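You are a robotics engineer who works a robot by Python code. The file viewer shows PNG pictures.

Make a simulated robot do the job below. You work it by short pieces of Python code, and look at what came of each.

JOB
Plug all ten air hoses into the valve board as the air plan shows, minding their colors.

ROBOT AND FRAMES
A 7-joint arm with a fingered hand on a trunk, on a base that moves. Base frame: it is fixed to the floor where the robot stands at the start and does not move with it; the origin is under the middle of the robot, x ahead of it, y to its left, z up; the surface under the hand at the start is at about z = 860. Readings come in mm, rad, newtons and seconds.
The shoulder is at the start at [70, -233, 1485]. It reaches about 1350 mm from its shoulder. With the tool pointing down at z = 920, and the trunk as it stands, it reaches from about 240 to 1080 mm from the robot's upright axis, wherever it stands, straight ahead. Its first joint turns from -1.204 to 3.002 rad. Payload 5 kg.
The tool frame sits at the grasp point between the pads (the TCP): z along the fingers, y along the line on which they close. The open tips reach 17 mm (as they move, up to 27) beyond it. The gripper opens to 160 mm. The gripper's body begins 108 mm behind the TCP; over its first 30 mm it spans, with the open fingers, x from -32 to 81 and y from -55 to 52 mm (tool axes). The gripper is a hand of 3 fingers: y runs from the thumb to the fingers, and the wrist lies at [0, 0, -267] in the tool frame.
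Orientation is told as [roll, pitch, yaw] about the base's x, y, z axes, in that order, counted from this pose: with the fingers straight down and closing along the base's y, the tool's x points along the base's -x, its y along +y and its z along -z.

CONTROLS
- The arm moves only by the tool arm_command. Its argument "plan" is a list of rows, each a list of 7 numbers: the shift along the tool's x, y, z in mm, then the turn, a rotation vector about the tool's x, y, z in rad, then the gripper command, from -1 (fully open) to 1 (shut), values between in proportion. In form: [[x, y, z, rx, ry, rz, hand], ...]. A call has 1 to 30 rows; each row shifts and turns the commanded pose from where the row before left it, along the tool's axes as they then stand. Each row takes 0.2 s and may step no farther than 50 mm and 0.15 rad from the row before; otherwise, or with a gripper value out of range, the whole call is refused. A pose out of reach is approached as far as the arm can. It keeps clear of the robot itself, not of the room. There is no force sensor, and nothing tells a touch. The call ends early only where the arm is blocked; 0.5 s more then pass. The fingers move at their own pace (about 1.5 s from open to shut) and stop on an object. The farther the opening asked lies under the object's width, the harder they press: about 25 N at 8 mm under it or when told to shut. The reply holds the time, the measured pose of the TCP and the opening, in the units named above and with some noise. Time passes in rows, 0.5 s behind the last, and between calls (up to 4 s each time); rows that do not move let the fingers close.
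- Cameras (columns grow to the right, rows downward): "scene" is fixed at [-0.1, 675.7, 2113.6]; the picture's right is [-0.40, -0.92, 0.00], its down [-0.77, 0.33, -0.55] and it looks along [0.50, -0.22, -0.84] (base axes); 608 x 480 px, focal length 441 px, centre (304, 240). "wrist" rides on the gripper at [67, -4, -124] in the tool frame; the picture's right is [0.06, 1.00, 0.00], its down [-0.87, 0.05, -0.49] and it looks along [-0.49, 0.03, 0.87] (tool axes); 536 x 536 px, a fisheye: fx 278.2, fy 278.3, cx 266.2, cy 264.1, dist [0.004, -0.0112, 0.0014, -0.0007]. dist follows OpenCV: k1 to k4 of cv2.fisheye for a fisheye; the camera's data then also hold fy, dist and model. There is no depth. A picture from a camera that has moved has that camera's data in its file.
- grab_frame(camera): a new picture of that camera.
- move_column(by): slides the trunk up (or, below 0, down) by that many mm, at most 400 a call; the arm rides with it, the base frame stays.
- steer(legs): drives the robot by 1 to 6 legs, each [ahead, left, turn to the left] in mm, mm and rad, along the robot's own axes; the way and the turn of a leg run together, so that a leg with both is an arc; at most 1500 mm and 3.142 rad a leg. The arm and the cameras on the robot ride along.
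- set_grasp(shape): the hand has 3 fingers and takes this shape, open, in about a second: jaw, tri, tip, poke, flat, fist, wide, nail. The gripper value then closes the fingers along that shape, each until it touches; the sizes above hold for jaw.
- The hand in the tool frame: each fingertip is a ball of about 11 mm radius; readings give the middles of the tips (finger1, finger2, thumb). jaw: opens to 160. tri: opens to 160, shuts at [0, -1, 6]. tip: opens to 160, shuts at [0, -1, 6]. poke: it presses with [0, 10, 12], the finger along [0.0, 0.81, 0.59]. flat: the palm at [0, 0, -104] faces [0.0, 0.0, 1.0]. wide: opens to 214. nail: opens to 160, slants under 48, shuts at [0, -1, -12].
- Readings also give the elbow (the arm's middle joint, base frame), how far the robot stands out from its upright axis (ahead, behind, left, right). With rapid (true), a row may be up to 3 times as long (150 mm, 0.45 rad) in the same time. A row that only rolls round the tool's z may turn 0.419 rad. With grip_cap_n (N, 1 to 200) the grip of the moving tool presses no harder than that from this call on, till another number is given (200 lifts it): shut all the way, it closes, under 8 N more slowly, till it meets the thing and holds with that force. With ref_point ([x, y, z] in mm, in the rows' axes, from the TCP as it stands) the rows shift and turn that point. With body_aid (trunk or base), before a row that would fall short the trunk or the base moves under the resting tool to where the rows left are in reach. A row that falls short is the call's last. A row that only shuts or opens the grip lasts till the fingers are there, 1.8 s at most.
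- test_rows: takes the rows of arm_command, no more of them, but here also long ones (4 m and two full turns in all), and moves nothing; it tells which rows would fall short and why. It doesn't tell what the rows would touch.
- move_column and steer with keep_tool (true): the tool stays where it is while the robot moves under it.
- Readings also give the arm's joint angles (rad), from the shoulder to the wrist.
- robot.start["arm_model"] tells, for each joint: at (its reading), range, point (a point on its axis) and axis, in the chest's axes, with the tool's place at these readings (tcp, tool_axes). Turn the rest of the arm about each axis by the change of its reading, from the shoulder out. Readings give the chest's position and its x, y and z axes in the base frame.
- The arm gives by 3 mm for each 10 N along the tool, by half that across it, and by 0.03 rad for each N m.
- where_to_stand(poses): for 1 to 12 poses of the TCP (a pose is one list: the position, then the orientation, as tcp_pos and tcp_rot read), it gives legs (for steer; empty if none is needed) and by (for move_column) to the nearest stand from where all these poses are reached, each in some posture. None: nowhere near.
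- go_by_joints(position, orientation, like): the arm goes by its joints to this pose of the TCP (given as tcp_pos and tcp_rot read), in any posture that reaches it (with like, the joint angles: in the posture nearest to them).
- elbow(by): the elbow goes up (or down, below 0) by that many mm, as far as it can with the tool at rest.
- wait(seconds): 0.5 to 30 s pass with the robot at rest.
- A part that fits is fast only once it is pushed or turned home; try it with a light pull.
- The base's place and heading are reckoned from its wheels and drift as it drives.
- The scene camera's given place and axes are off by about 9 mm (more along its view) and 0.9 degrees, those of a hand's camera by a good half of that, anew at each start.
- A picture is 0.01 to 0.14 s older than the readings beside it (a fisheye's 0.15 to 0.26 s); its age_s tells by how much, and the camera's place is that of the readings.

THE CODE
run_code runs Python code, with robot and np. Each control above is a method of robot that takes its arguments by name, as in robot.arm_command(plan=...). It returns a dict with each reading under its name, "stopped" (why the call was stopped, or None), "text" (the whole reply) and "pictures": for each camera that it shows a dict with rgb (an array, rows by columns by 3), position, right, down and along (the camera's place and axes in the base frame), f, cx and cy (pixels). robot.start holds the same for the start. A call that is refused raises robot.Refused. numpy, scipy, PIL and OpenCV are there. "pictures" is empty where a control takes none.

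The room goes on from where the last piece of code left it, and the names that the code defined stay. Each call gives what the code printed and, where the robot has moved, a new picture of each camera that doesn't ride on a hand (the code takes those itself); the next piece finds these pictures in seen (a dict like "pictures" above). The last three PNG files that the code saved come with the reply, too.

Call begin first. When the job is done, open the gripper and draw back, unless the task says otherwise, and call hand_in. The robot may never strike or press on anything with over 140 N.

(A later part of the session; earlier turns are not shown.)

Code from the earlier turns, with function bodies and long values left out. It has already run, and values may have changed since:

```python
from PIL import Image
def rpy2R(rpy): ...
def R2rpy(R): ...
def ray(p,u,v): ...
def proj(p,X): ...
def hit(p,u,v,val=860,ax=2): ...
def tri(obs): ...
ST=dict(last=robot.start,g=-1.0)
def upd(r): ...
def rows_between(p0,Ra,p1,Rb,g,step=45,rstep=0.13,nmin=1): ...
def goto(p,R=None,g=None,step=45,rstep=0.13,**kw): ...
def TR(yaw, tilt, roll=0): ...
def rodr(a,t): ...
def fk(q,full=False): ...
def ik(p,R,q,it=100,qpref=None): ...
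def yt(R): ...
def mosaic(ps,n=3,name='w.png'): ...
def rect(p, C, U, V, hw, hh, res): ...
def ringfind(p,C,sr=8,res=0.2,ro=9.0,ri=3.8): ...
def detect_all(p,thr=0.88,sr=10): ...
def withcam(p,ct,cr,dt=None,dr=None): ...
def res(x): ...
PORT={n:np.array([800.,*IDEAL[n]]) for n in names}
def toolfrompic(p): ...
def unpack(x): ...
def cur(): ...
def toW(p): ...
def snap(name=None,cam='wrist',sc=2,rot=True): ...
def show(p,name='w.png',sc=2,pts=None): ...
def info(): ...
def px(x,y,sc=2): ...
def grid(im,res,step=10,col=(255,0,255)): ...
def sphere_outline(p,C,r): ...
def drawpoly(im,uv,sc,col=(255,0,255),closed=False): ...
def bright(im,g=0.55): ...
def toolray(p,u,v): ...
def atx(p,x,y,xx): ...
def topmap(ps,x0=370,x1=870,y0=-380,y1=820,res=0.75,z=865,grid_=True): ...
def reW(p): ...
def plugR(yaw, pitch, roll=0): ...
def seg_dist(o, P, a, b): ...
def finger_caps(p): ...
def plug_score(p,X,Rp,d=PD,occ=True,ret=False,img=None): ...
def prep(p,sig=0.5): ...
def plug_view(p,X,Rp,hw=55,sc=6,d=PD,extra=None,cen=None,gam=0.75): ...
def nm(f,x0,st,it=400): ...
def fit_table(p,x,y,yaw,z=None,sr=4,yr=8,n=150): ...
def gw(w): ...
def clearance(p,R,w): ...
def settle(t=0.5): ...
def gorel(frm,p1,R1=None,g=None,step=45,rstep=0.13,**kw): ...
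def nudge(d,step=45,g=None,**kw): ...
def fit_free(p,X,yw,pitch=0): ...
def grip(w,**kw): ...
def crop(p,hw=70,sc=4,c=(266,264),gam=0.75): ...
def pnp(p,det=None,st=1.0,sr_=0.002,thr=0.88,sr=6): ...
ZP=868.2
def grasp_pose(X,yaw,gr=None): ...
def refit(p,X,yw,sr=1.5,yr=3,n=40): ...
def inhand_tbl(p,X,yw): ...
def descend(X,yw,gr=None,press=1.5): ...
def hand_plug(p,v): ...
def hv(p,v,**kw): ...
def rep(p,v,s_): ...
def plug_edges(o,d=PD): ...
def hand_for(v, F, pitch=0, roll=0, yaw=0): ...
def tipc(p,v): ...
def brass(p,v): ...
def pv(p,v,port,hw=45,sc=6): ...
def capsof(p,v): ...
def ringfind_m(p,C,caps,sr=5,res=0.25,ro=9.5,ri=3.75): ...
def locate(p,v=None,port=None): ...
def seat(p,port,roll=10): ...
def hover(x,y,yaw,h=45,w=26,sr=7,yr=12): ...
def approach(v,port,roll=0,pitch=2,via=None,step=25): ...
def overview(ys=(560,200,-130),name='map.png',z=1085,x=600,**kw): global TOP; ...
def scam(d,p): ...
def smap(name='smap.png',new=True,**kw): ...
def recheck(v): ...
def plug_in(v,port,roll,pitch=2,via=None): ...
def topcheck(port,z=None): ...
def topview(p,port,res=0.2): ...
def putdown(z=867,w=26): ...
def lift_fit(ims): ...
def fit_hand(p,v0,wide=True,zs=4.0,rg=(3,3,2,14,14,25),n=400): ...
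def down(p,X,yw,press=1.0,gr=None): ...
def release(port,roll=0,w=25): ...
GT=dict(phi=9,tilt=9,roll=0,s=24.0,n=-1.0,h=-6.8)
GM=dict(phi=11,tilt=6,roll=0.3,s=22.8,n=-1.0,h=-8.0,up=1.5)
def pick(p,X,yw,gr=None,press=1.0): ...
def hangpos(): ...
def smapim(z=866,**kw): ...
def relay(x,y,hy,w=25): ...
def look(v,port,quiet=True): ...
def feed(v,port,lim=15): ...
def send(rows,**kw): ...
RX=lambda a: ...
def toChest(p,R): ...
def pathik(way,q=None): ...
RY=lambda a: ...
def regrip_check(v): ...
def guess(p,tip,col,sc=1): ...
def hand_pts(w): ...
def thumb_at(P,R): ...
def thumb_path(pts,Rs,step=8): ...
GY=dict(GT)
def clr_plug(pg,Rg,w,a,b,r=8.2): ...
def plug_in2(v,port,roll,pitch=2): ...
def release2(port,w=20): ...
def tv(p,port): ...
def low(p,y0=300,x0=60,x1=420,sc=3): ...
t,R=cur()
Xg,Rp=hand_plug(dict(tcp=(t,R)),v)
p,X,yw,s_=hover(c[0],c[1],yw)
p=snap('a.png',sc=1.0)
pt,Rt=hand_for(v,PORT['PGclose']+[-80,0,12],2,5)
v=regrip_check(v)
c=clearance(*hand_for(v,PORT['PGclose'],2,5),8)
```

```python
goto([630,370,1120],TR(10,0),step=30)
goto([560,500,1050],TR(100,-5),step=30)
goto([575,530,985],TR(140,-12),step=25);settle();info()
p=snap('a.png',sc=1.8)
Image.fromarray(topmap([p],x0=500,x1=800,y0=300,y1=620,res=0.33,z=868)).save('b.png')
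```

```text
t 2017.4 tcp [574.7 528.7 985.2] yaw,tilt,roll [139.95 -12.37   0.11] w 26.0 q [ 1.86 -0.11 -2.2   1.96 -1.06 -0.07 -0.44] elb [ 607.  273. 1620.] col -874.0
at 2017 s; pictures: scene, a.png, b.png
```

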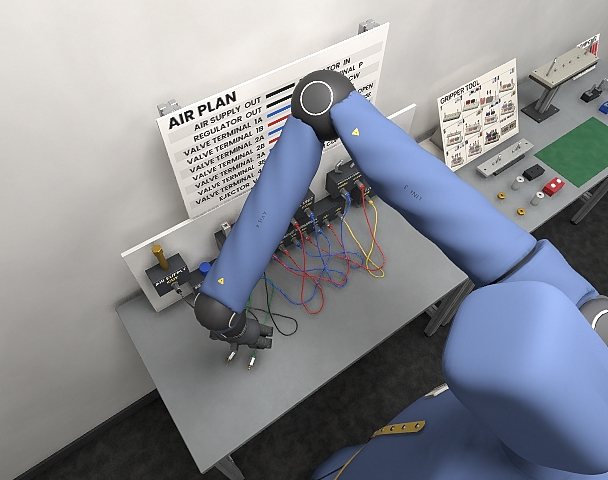

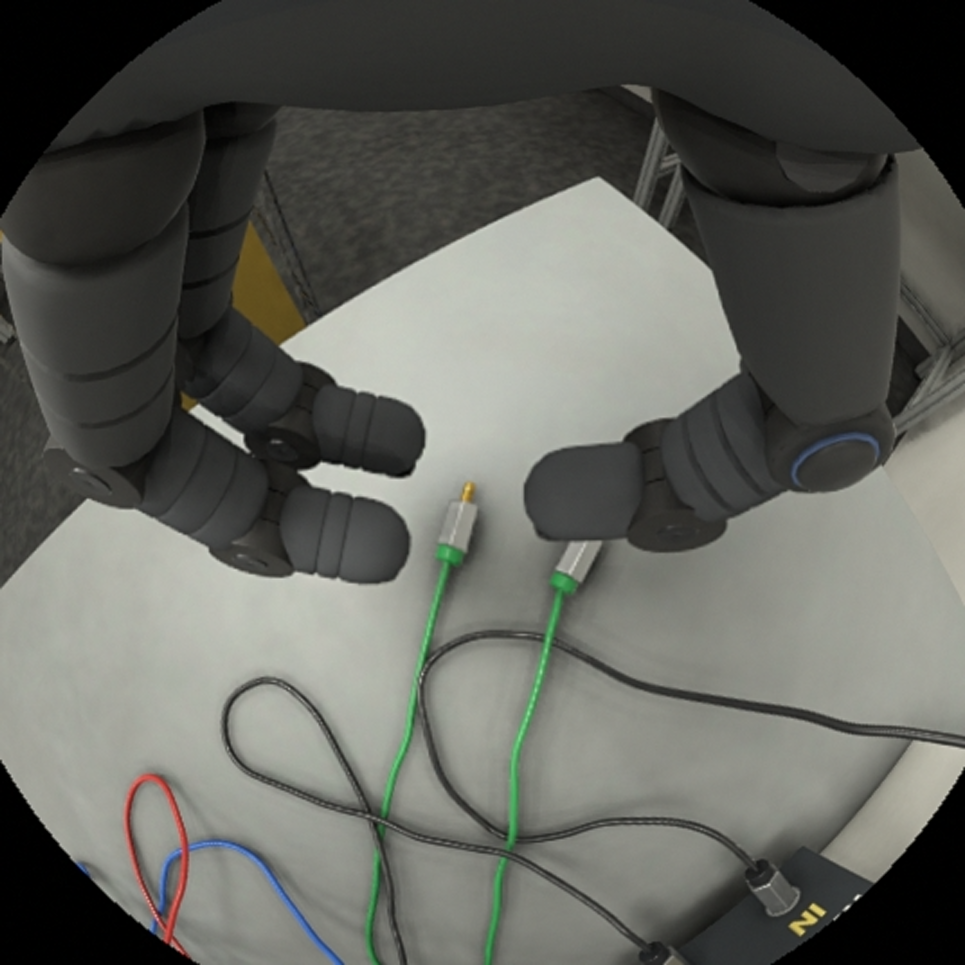

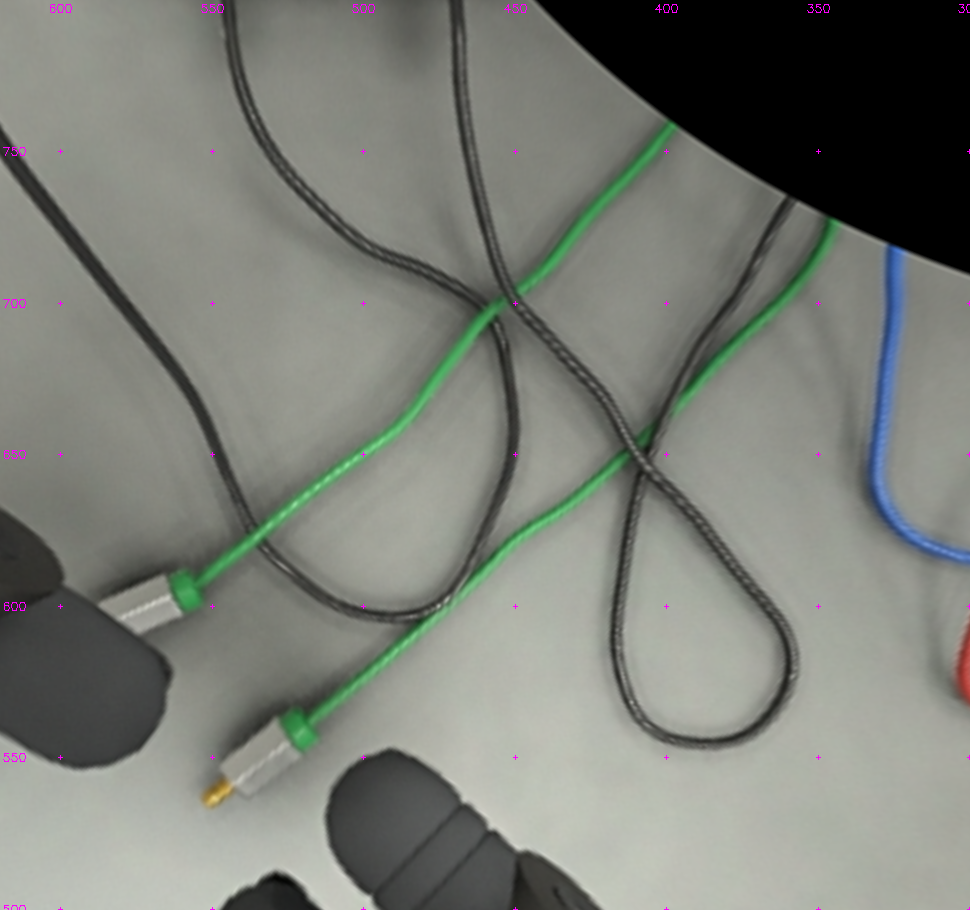

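```python
p,X,yw,s_=hover(548,535,140)
print(clr_plug(*grasp_pose(X,yw,GM),26,[606,556,ZP],[592,584,ZP]))
G4=dict(GM);G4['s']=23.3;G4['tilt']=7.5;G4['h']=-7.4
if s_>3.3: v=pick(p,X,yw,G4)
p=snap('a.png',sc=1.0)
```

```text
t 2019.5 tcp [558.  525.4 904.7] yaw,tilt,roll [151.1    5.97  -0.96] w 26.0 q [ 1.67  0.08 -2.21  1.88 -0.86 -0.02 -0.89] elb [ 629.  168. 1519.] col -874.0
plug [542.92  542.266 868.2  ] 127.7 4.18
0.9
plug [542.861 542.916 868.2  ] 128.9 4.12
 down: s,n 22.8 -1.8 h -7.9 phi 11.5 z 860.6 860.7 3.76
grip 0 2.8 [[15.0, 6.6, -12.0], [-15.0, 13.5, -11.1], [0.0, -17.9, -11.8]]
grip 0 0.0 [[14.5, 5.1, -12.1], [-15.2, 13.8, -10.0], [-0.2, -16.1, -11.7]]
in hand [ -7.   -0.2  -4.1   1.6 -12.9  -5.7] score 3.93 front [-21.7   0.3  -0.8] s of tips [37.6  8.  23.8]
at 2032 s; pictures: scene, pick.png, a.png
```

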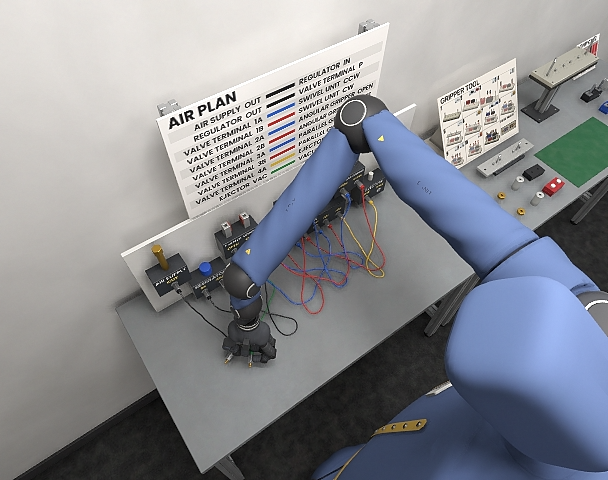

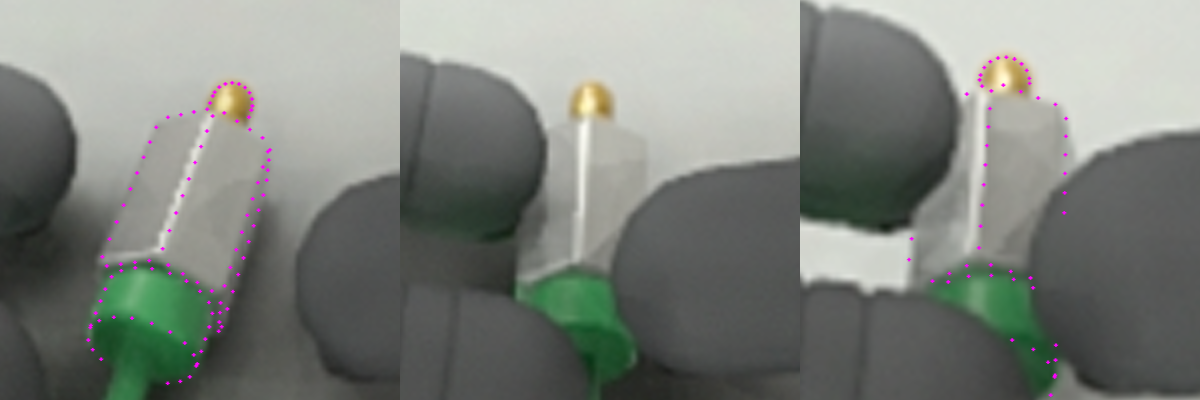

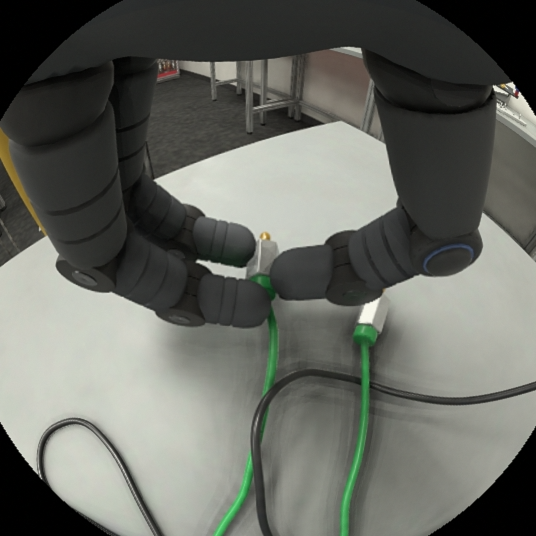

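```python
goto([530,510,876],TR(150,8),step=8)
goto([455,470,876],TR(165,8),step=8,rstep=0.08);settle()
p=snap('a.png',sc=1.5);smap('b.png',y0=250,y1=780)
```

```text
at 2037 s; pictures: scene, a.png, b.png
```

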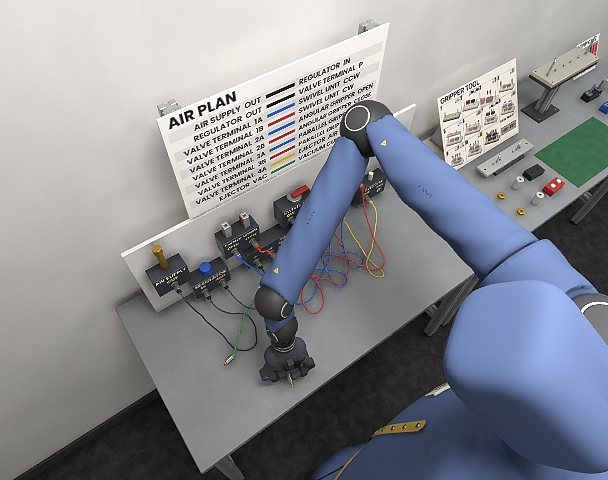

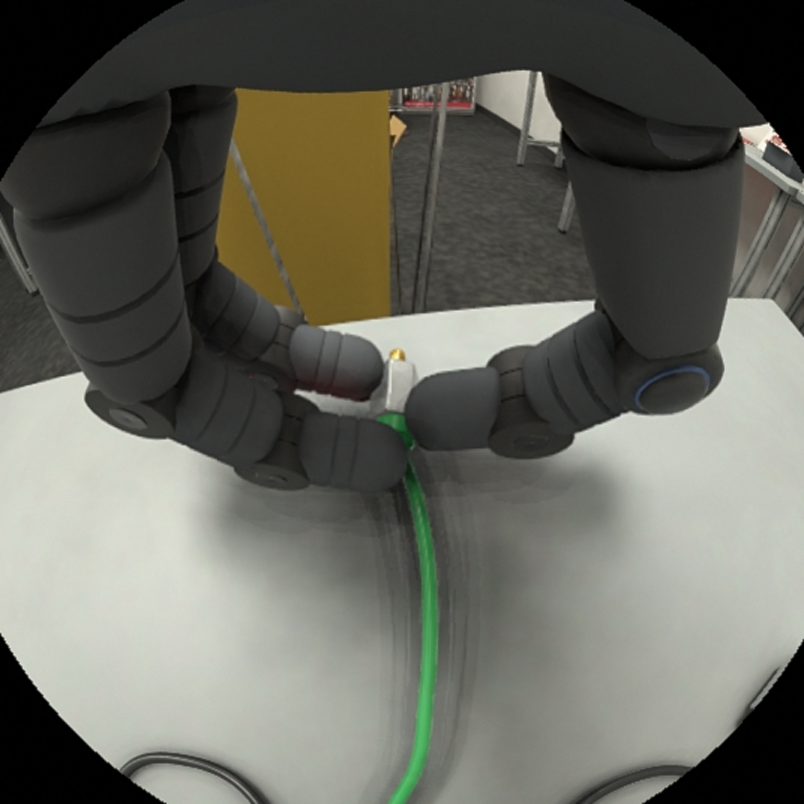

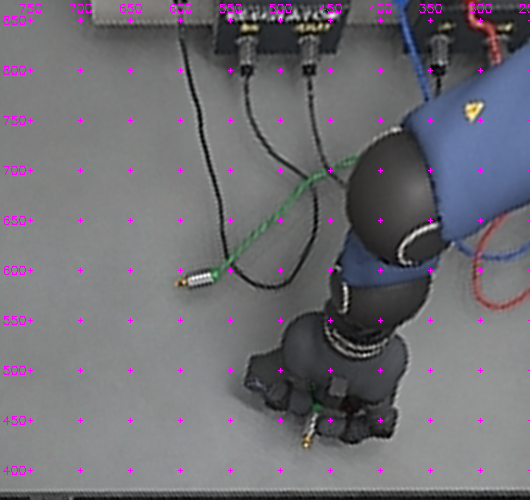

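```python
goto([440,490,970],TR(160,8),step=12)
goto([445,620,1040],TR(135,8),step=15);settle();a=smapim(y0=250,y1=780)
goto([470,720,1130],TR(120,8),step=15);settle();b=smapim(y0=250,y1=780);info()
v=recheck(v)
Image.fromarray(np.hstack([a,b])).save('b.png');p=snap('a.png',sc=1.5)
```

```text
t 2045.9 tcp [ 470.5  719.5 1127.8] yaw,tilt,roll [120.07   7.92   0.21] w 0.0 q [ 1.83 -0.12 -1.79  1.91 -1.11  0.16 -0.04] elb [ 607.  293. 1616.] col -873.0
in hand [ -6.5  -0.5  -4.    2.9 -13.1 -17.4] score 3.66 front [-21.1   0.2  -0.6] s of tips [37.   7.2 23.6]
at 2046 s; pictures: scene, b.png, a.png
```

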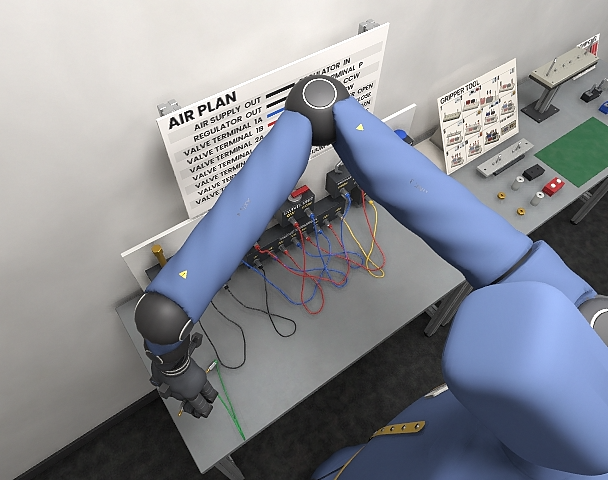

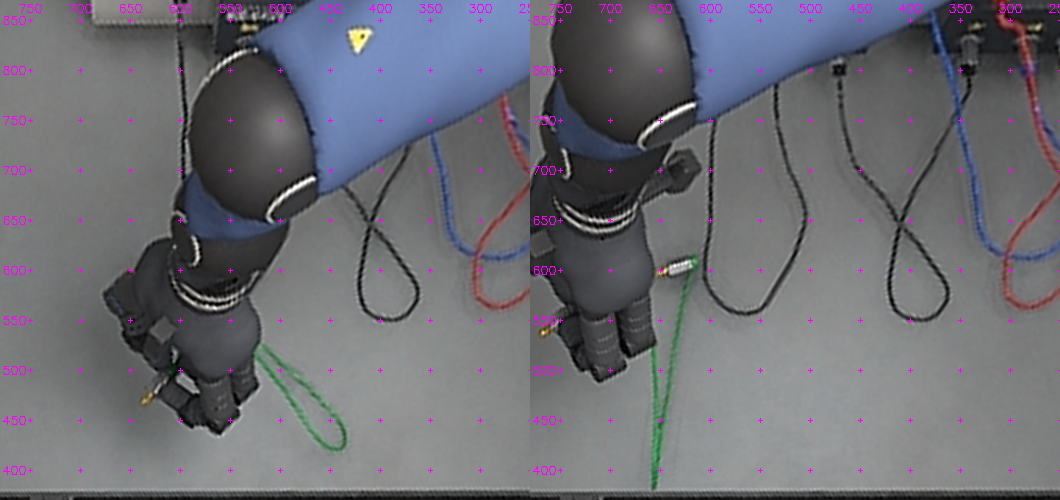

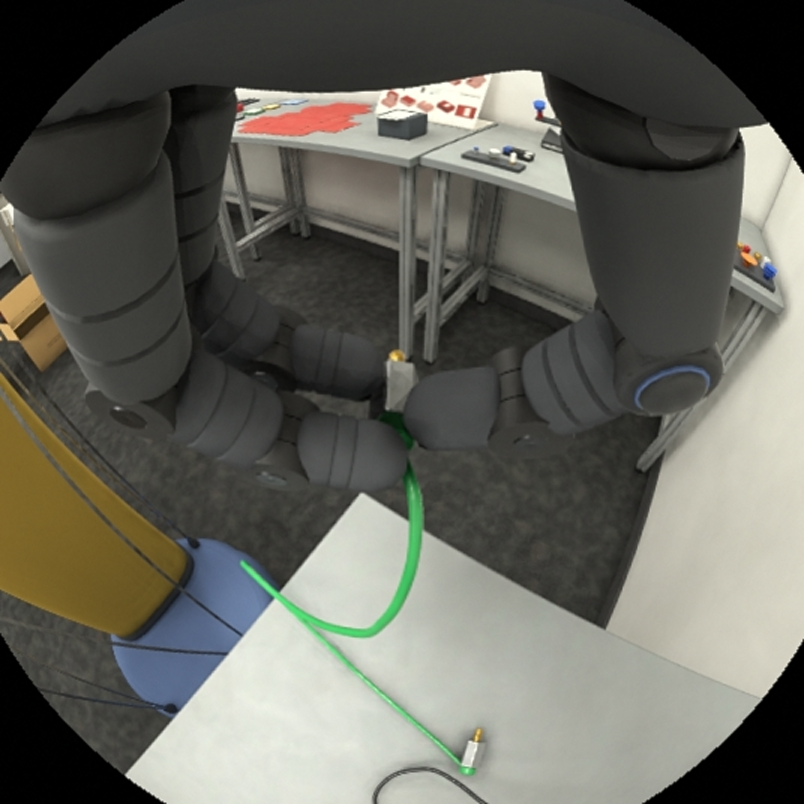

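```python
goto([490,560,1100],TR(140,10),step=20)
goto([480,340,990],TR(170,10),step=20)
goto([452,190,900],TR(195,12),step=15);settle();info();v=recheck(v)
a=smapim(y0=50,y1=780)
putdown(z=866,w=26)
goto([480,330,1050],TR(140,0),step=30)
goto([570,590,1030],TR(110,0),step=35);settle()
p=snap('a.png',sc=1.4)
Image.fromarray(np.hstack([a,smapim(y0=50,y1=780)])).save('b.png')
Image.fromarray(topmap([p],x0=500,x1=720,y0=500,y1=740,res=0.35,z=868)).save('c.png')
```

```text
t 2055.1 tcp [453.9 192.2 900.1] yaw,tilt,roll [-164.74   12.23   -0.02] w 0.0 q [ 1.62  0.69 -2.21  2.24 -1.14 -0.13 -1.93] elb [ 525. -151. 1465.] col -853.0
in hand [ -6.7  -0.1  -3.8   2.6 -15.3 -17. ] score 4.33 front [-21.1   0.5   0.2] s of tips [38.1  7.9 23.5]
grip 26 25.7 [[14.8, 24.0, -12.0], [-15.0, 24.2, -11.3], [0.5, -26.6, -13.3]]
at 2065 s; pictures: scene, a.png, b.png, c.png
```

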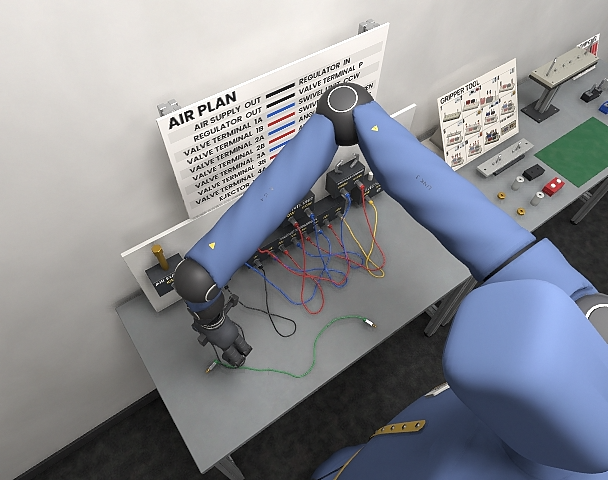

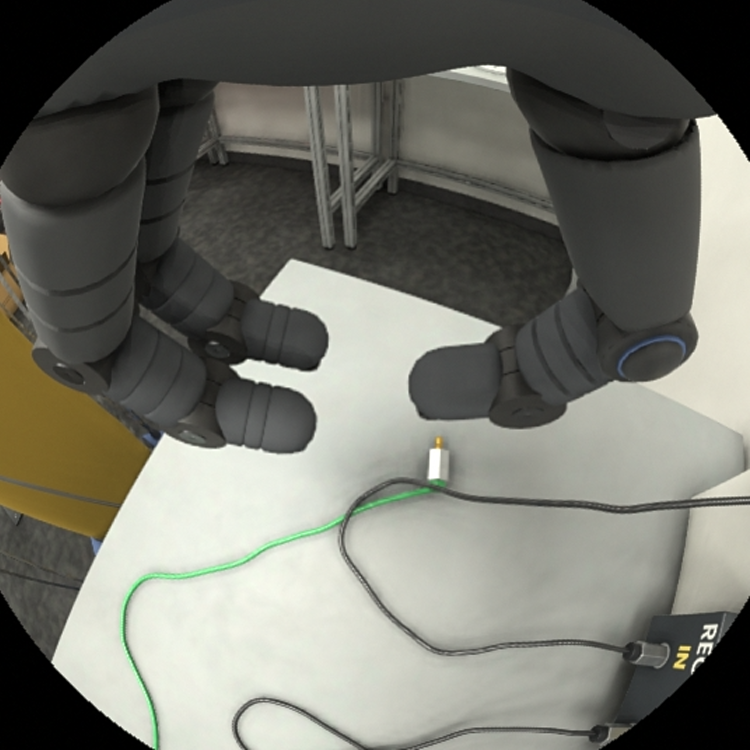

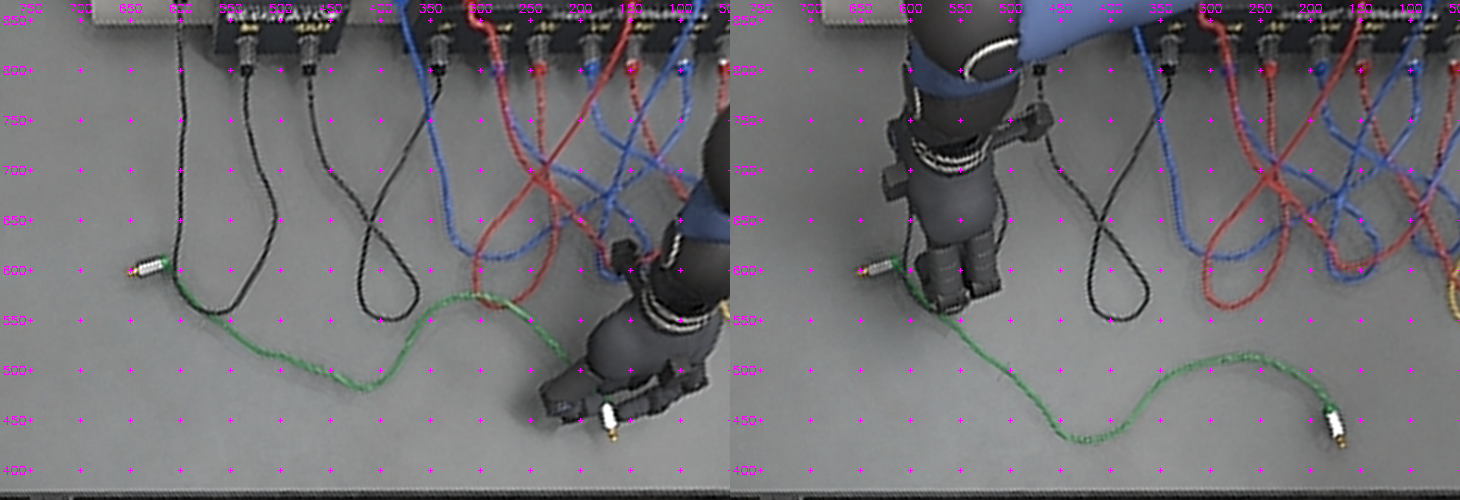

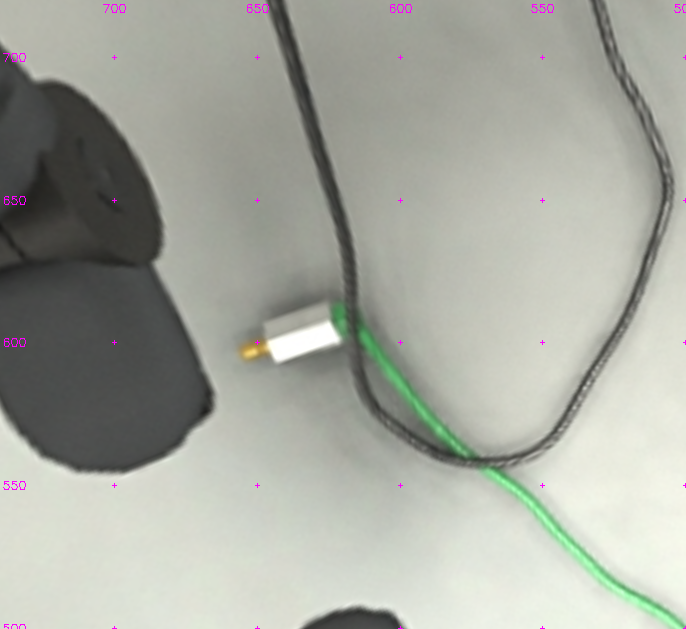

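```python
Rs=TR(95,0,15)
goto([545,640,1030],Rs,g=-1,step=25);settle(1.5)
goto(thumb_at([630,640,915],Rs),Rs,step=20);settle()
thumb_path([[629,636,882],[629,636,873],[590,640,873],[545,652,873]],Rs)
nudge([4,0,0]);nudge([0,0,70],step=20);nudge([70,-10,10]);settle()
p=snap('a.png',sc=1.2)
Image.fromarray(topmap([p],x0=440,x1=700,y0=500,y1=760,res=0.4,z=868)).save('b.png')
```

```text
at 2080 s; pictures: scene, a.png, b.png
```

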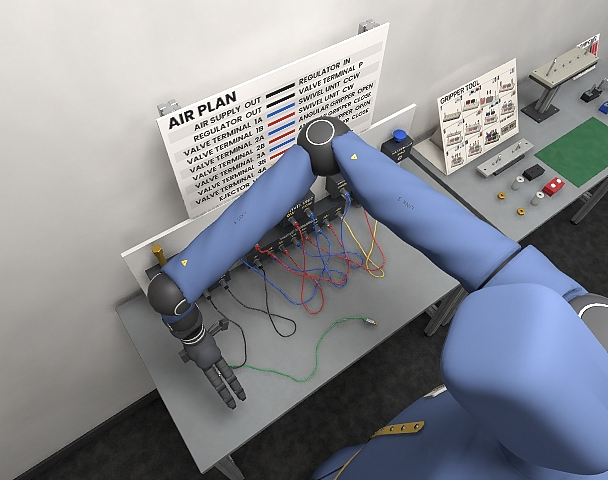

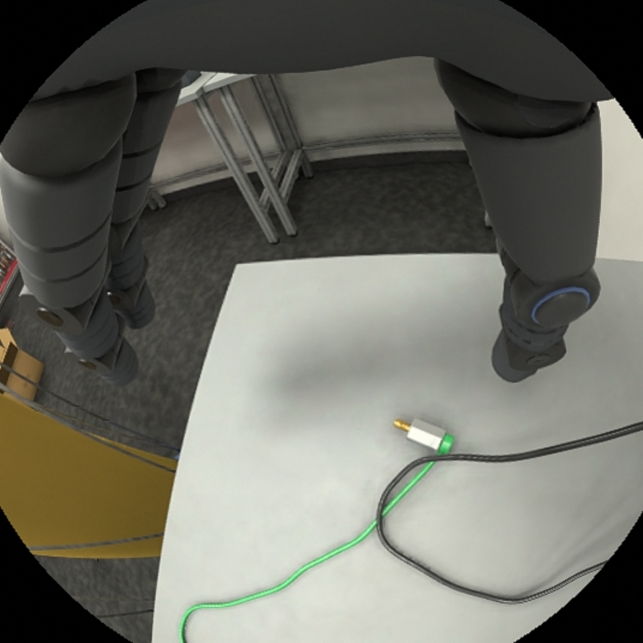

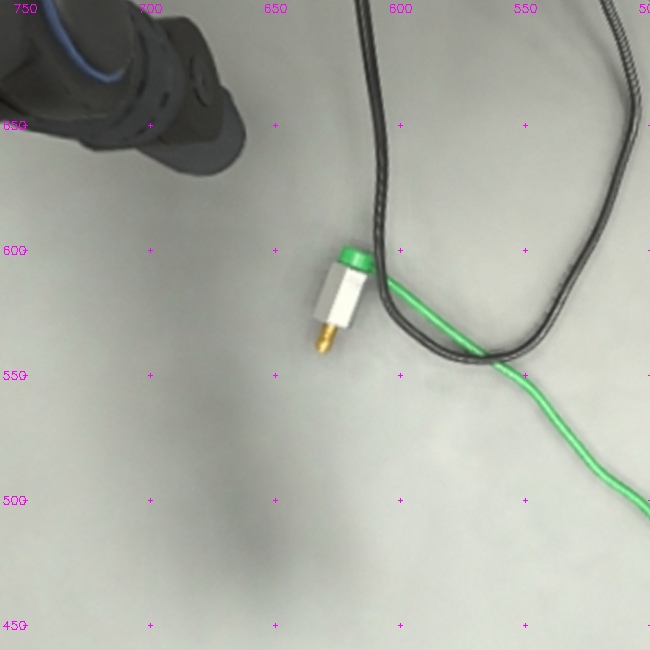

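```python
goto(thumb_at([553,608,915],Rs),Rs,step=20);settle()
thumb_path([[553,609,882],[553,609,873],[562,628,873],[574,643,873]],Rs,step=6)
nudge([-4,0,0]);nudge([0,0,80],step=20)
goto([520,640,1060],TR(10,0),step=30)
Rf=TR(-85,0,-15)
goto([520,640,1010],Rf,step=30);settle();info()
p=snap('a.png',sc=1.2)
Image.fromarray(topmap([p],x0=440,x1=700,y0=500,y1=760,res=0.4,z=868)).save('b.png')
```

```text
SHORT ar as the arm can: row 12 (row 12: joint 5, 7 at its end (1 is at the shoulder); short by 2.0 mm and 0.07 rad)
t 2097.1 tcp [ 521.6  640.3 1016.9] yaw,tilt,roll [-73.9   -1.44 -14.12] w 160.1 q [ 1.48 -0.03 -1.7   1.7  -1.46  0.14  3.02] elb [ 627.  238. 1427.] col -875.0
at 2097 s; pictures: scene, a.png, b.png
```

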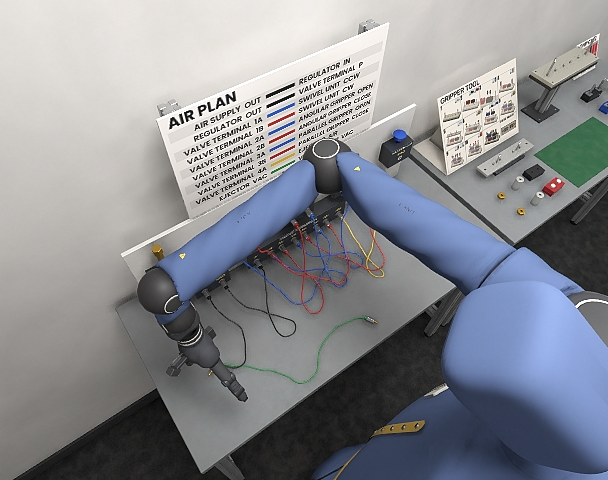

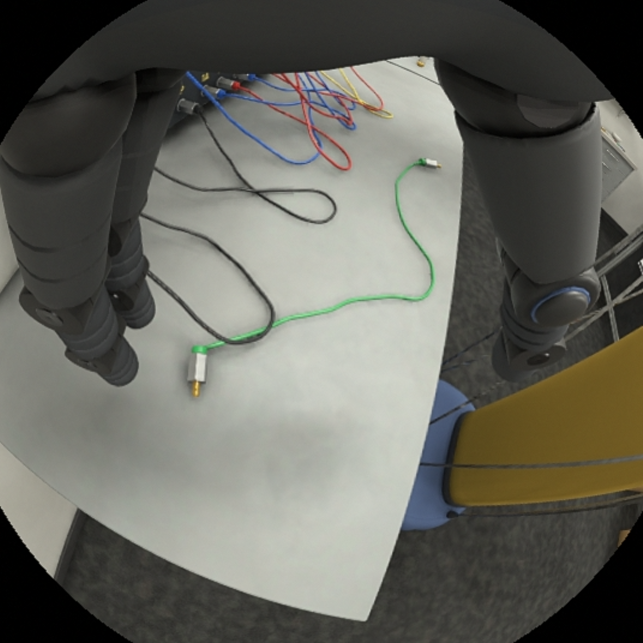

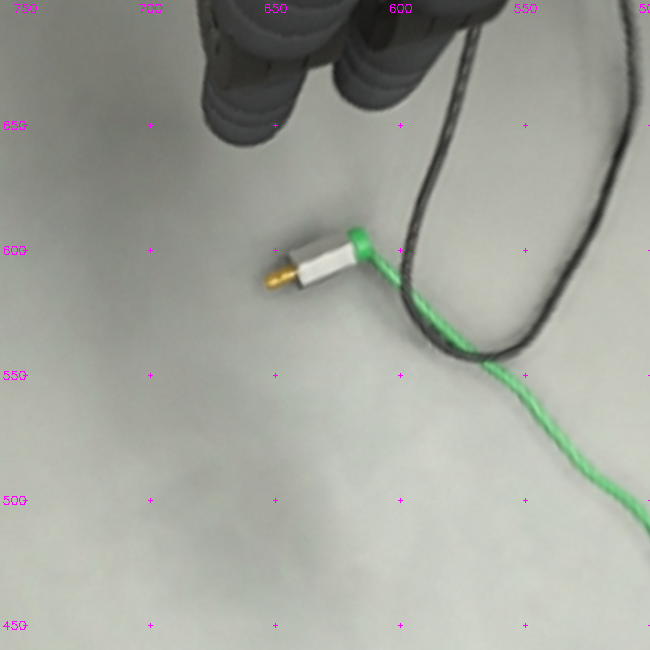

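```python
Rf=TR(-62,0,-14)
def fmid(p): t,R=p['tcp'];return t+R@p['tips'][:2].mean(0)
tp=np.array(ST['last']['fingertips'][:2]).mean(0)
goto(np.array([620,639,930])-Rf@tp,Rf,step=20);settle();info()
for q in ([620,639,882],[620,639,873.5],[580,640,873.5],[535,648,873.5]):
    p=snap();nudge(np.array(q)-fmid(p),step=7);settle()
info()
nudge([5,2,0]);nudge([0,0,70],step=20);settle()
p=snap('a.png',sc=1.2)
Image.fromarray(topmap([p],x0=440,x1=700,y0=500,y1=760,res=0.4,z=868)).save('b.png')
```

```text
t 2098.9 tcp [544.6 599.2 957.1] yaw,tilt,roll [-61.97  -0.07 -13.56] w 160.1 q [ 1.59 -0.05 -1.96  1.68 -1.26  0.2   2.81] elb [ 629.  249. 1477.] col -871.0
t 2106.8 tcp [456.8 606.3 900.1] yaw,tilt,roll [-61.97  -0.07 -13.56] w 160.1 q [ 1.49 -0.09 -1.99  1.77 -1.23  0.07  2.94] elb [ 620.  267. 1419.] col -871.0
at 2109 s; pictures: scene, a.png, b.png
```

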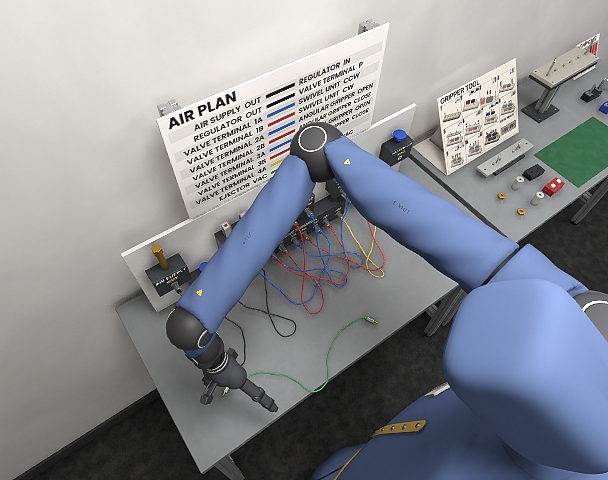

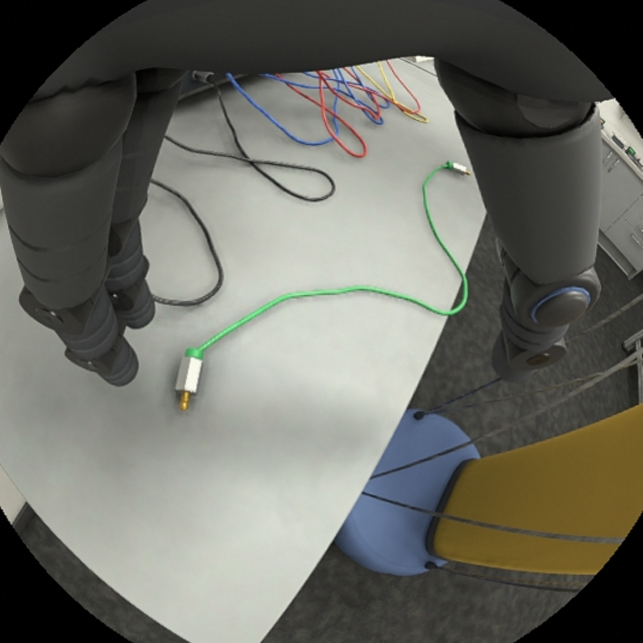

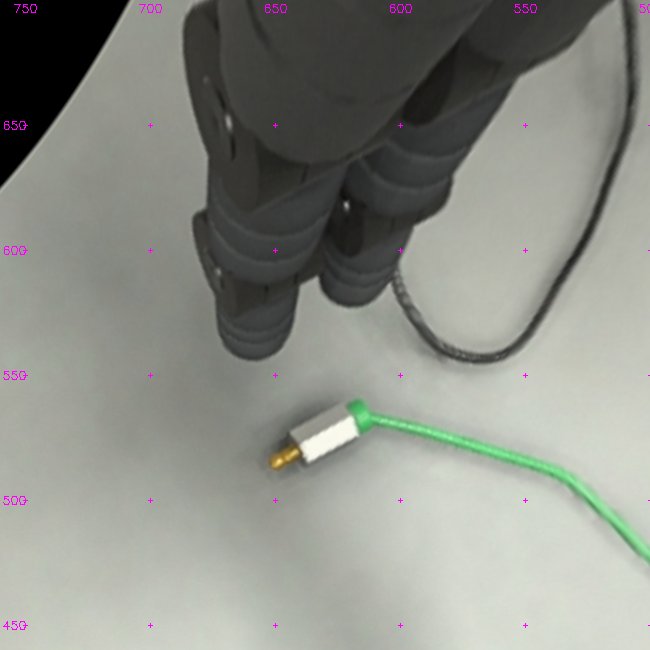

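```python
goto([490,620,1040],TR(10,0),g=gw(26),step=25)
goto([520,620,1010],TR(120,3),step=25)
p,X,yw,s_=hover(526,632,120)
if s_>3.3: v=pick(p,X,yw,GY)
p=snap('a.png',sc=1.0)
```

```text
t 2116.7 tcp [533.7 621.1 903.2] yaw,tilt,roll [130.7    6.03  -1.04] w 26.2 q [ 1.69 -0.1  -2.22  1.82 -0.79 -0.02 -0.41] elb [ 627.  267. 1533.] col -877.0
plug [520.908 639.62  868.2  ] 118.9 4.17
plug [519.128 640.037 868.2  ] 119.5 4.15
 down: s,n 24.8 -0.0 h -7.8 phi 7.6 z 862.8 862.0 3.64
grip 0 13.6 [[14.9, 21.3, -13.4], [-15.5, 13.0, -11.9], [0.4, -17.5, -12.5]]
grip 0 3.2 [[14.2, 8.7, -17.2], [-14.8, 15.6, -10.1], [0.1, -13.1, -13.2]]
in hand [-11.7   2.   -4.5 -13.2  -5.  -12.1] score 4.0 front [-26.3  -1.4  -3.2] s of tips [42.8 15.6 23.8]
at 2127 s; pictures: scene, pick.png, a.png
```

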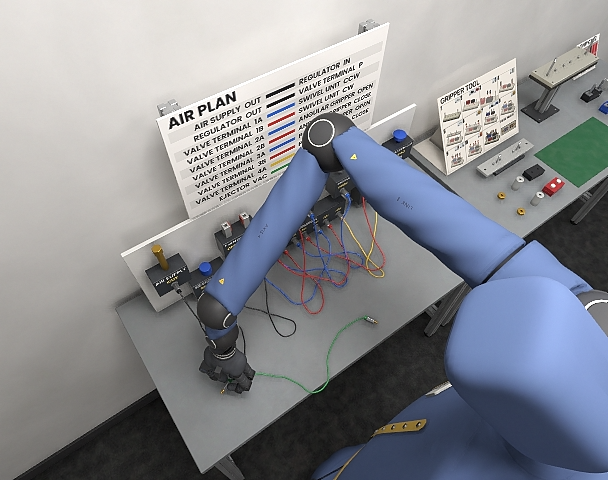

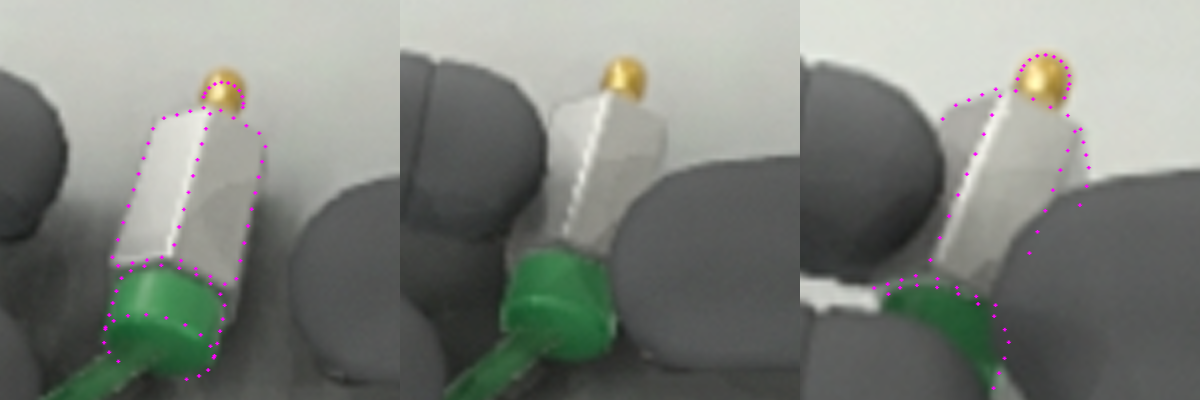

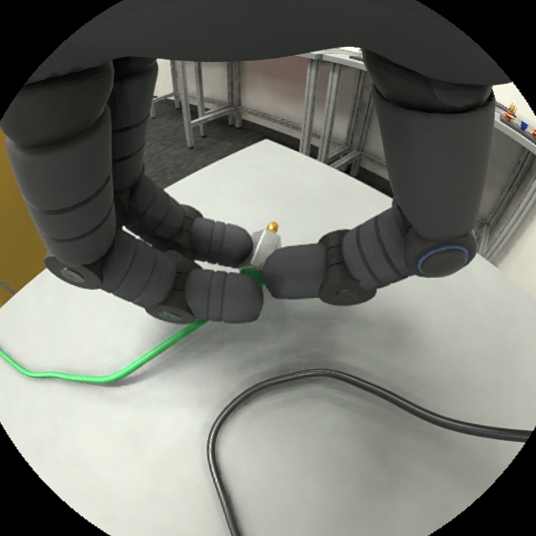

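```python
goto([535,570,1020],TR(115,7),step=20)
goto([555,400,1230],TR(70,7),step=25)
goto([570,170,1300],TR(20,7),step=25);settle();a=smapim(y0=-380,y1=480)
goto([560,-60,1230],TR(-20,7),step=25)
goto([520,-260,1050],TR(-50,7),step=20);settle();b=smapim(y0=-380,y1=480);info();v=recheck(v)
Image.fromarray(np.hstack([a,b])).save('b.png')
```

```text
t 2143.8 tcp [ 520.5 -262.8 1051.5] yaw,tilt,roll [-49.8    7.21  -0.1 ] w 2.3 q [ 2.2   1.58 -2.36  2.02 -1.4  -0.2   1.31] elb [ 105. -379. 1476.] col -878.0
in hand [-12.1   1.3  -4.4 -15.   -3.2  -4.9] score 4.2 front [-26.6  -2.6  -3.6] s of tips [43.  16.4 23.5]
at 2144 s; pictures: scene, b.png
```

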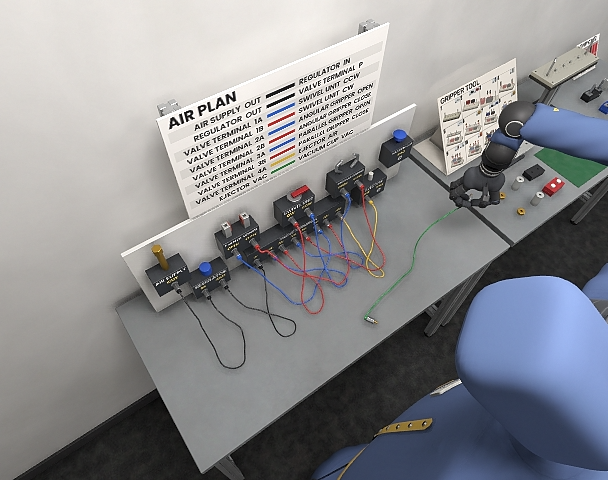

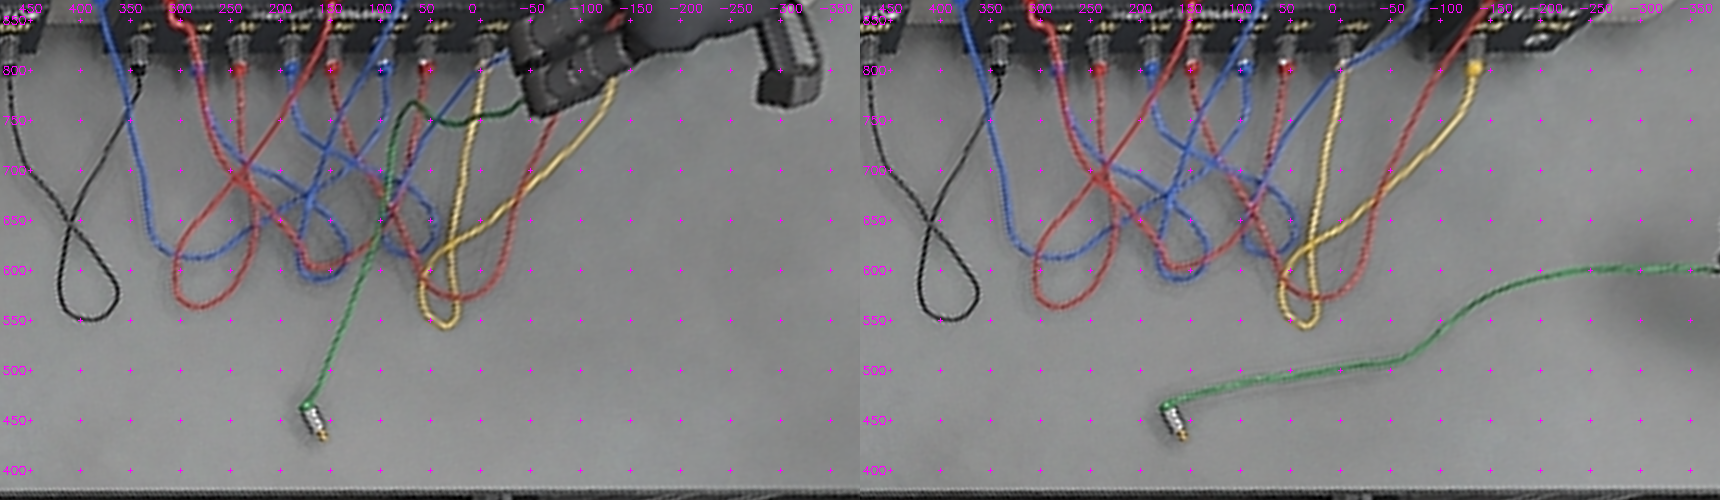

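```python
goto([515,-345,1080],TR(-70,7),step=10);settle();a=smapim(y0=-380,y1=300)
goto([510,-390,1100],TR(-70,7),step=8);settle();b=smapim(y0=-380,y1=300);info();v=recheck(v)
Image.fromarray(np.hstack([a,b])).save('b.png')
```

```text
t 2149.0 tcp [ 510.4 -390.7 1100.8] yaw,tilt,roll [-70.13   6.92   0.03] w 2.3 q [ 1.96  1.65 -2.01  1.79 -1.49 -0.17  1.38] elb [  74. -384. 1491.] col -898.0
in hand [-12.4   1.3  -4.2 -15.2  -3.1  -5.5] score 4.36 front [-26.9  -2.6  -3.4] s of tips [43.3 16.8 23.8]
at 2149 s; pictures: scene, b.png
```

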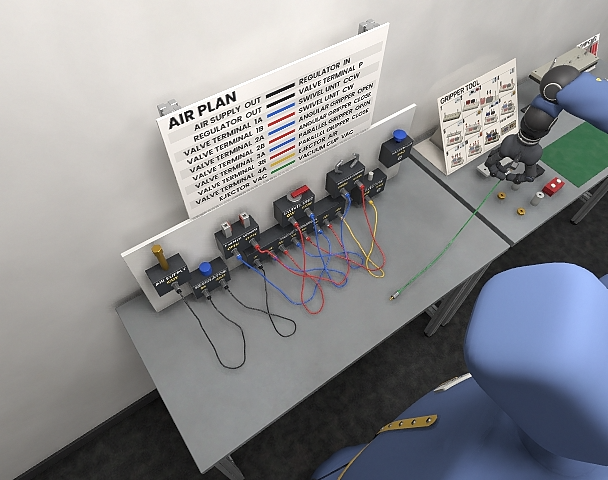

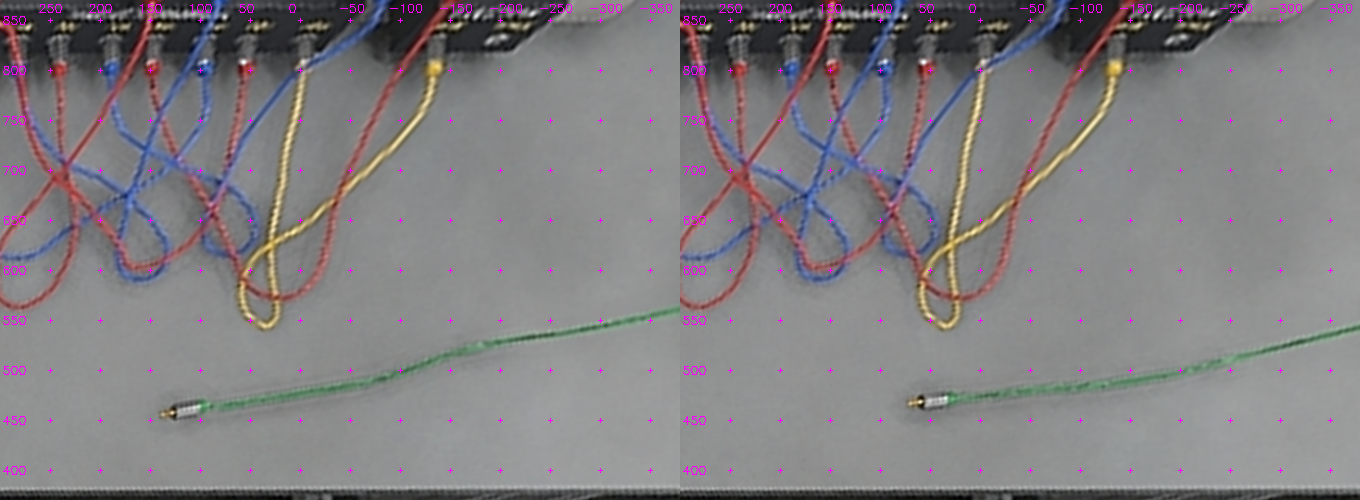

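```python
goto([540,-270,1030],TR(-40,7),step=20)
goto([620,-195,970],TR(5,7),step=20,rstep=0.1)
pt,Rt=hand_for(v,PORT['EJvac']+[-80,0,15],3,3);print(pt)
goto(pt,Rt,step=15,rstep=0.1);settle(1);info()
v=regrip_check(v)
for roll in (0,3,6):
  for pitch in (3,4.5):
    pg,Rg=hand_for(v,PORT['EJvac'],pitch,roll);print(roll,pitch,clearance(pg,Rg,8),clr_plug(pg,Rg,25,[800,-100,920],[769,-100,920]))
```

```text
[ 693.889 -164.261  928.547]
t 2156.0 tcp [ 694.4 -165.1  929.7] yaw,tilt,roll [15.18  7.14  1.27] w 2.3 q [ 1.63  1.2  -2.11  1.7  -0.97 -0.05  0.23] elb [ 309. -331. 1491.] col -886.0
in hand [-12.6   1.2  -4.2 -15.6  -3.1  -6.3] score 3.86 front [-27.   -2.8  -3.3] s of tips [43.5 17.1 23.9]
0 3 (1.9, array([  -3.,  -20., -130.])) 3.6
0 4.5 (5.2, array([  -3.,  -20., -130.])) 3.1
3 3 (1.9, array([  -3.,  -20., -130.])) 6.0
3 4.5 (5.1, array([  -3.,  -20., -130.])) 5.5
6 3 (1.8, array([  -3.,  -20., -130.])) 8.5
6 4.5 (4.9, array([  -3.,  -20., -130.])) 7.9
at 2156 s; pictures: scene, w2.png
```

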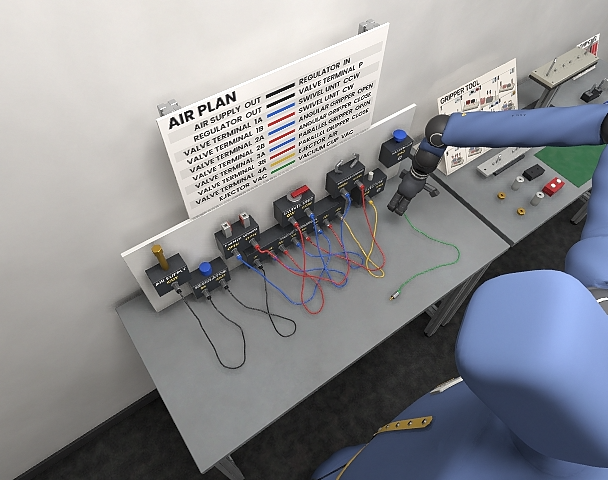

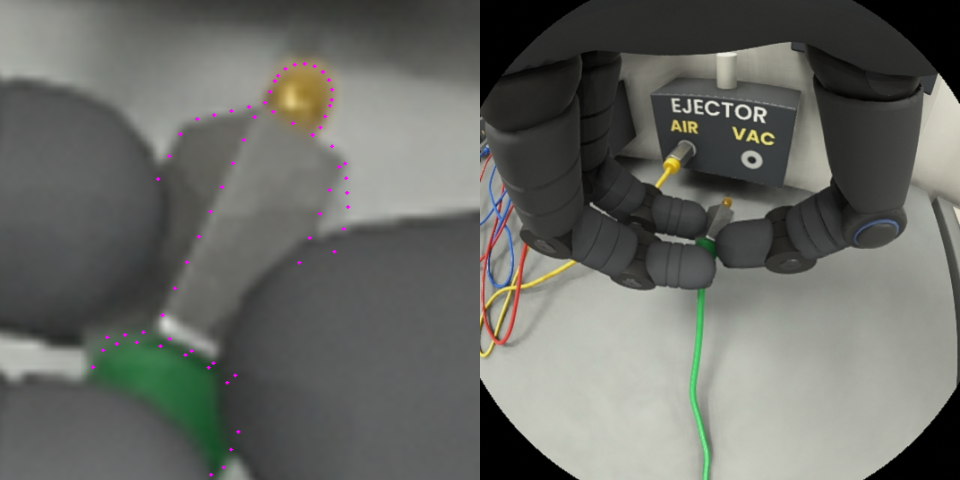

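```python
ok=plug_in(v,'EJvac',1,4.5);print(ok)
```

```text
clearance at home (5.1, array([  -3.,  -20., -130.]))
t 2157.5 tcp [ 737.1 -164.1  912.2] yaw,tilt,roll [15.68  7.42 -1.12] w 2.3 q [ 1.6   1.13 -2.09  1.62 -0.96 -0.07  0.22] elb [ 343. -311. 1480.] col -877.0
brass offset [-0.6  1.2]
(-9.9 -0.5 1.2) (-1.2 0.2 -0.5) | (1.0 -0.1 -0.2) (2.7 0.2 0.1) (5.8 0.4 -0.3) (6.0 0.2 -0.5) (7.1 0.2 0.4) (8.0 -0.0 -0.4) (9.9 0.3 -0.9) (10.5 0.2 -0.8) pull (10.0 1.0 0.1) cmd 17.3 ok True
grip 25 25.5 [[14.8, 24.0, -11.5], [-14.9, 22.5, -11.1], [-0.9, -25.3, -13.4]]
True
at 2176 s; pictures: scene, feed.png, rel.png
```

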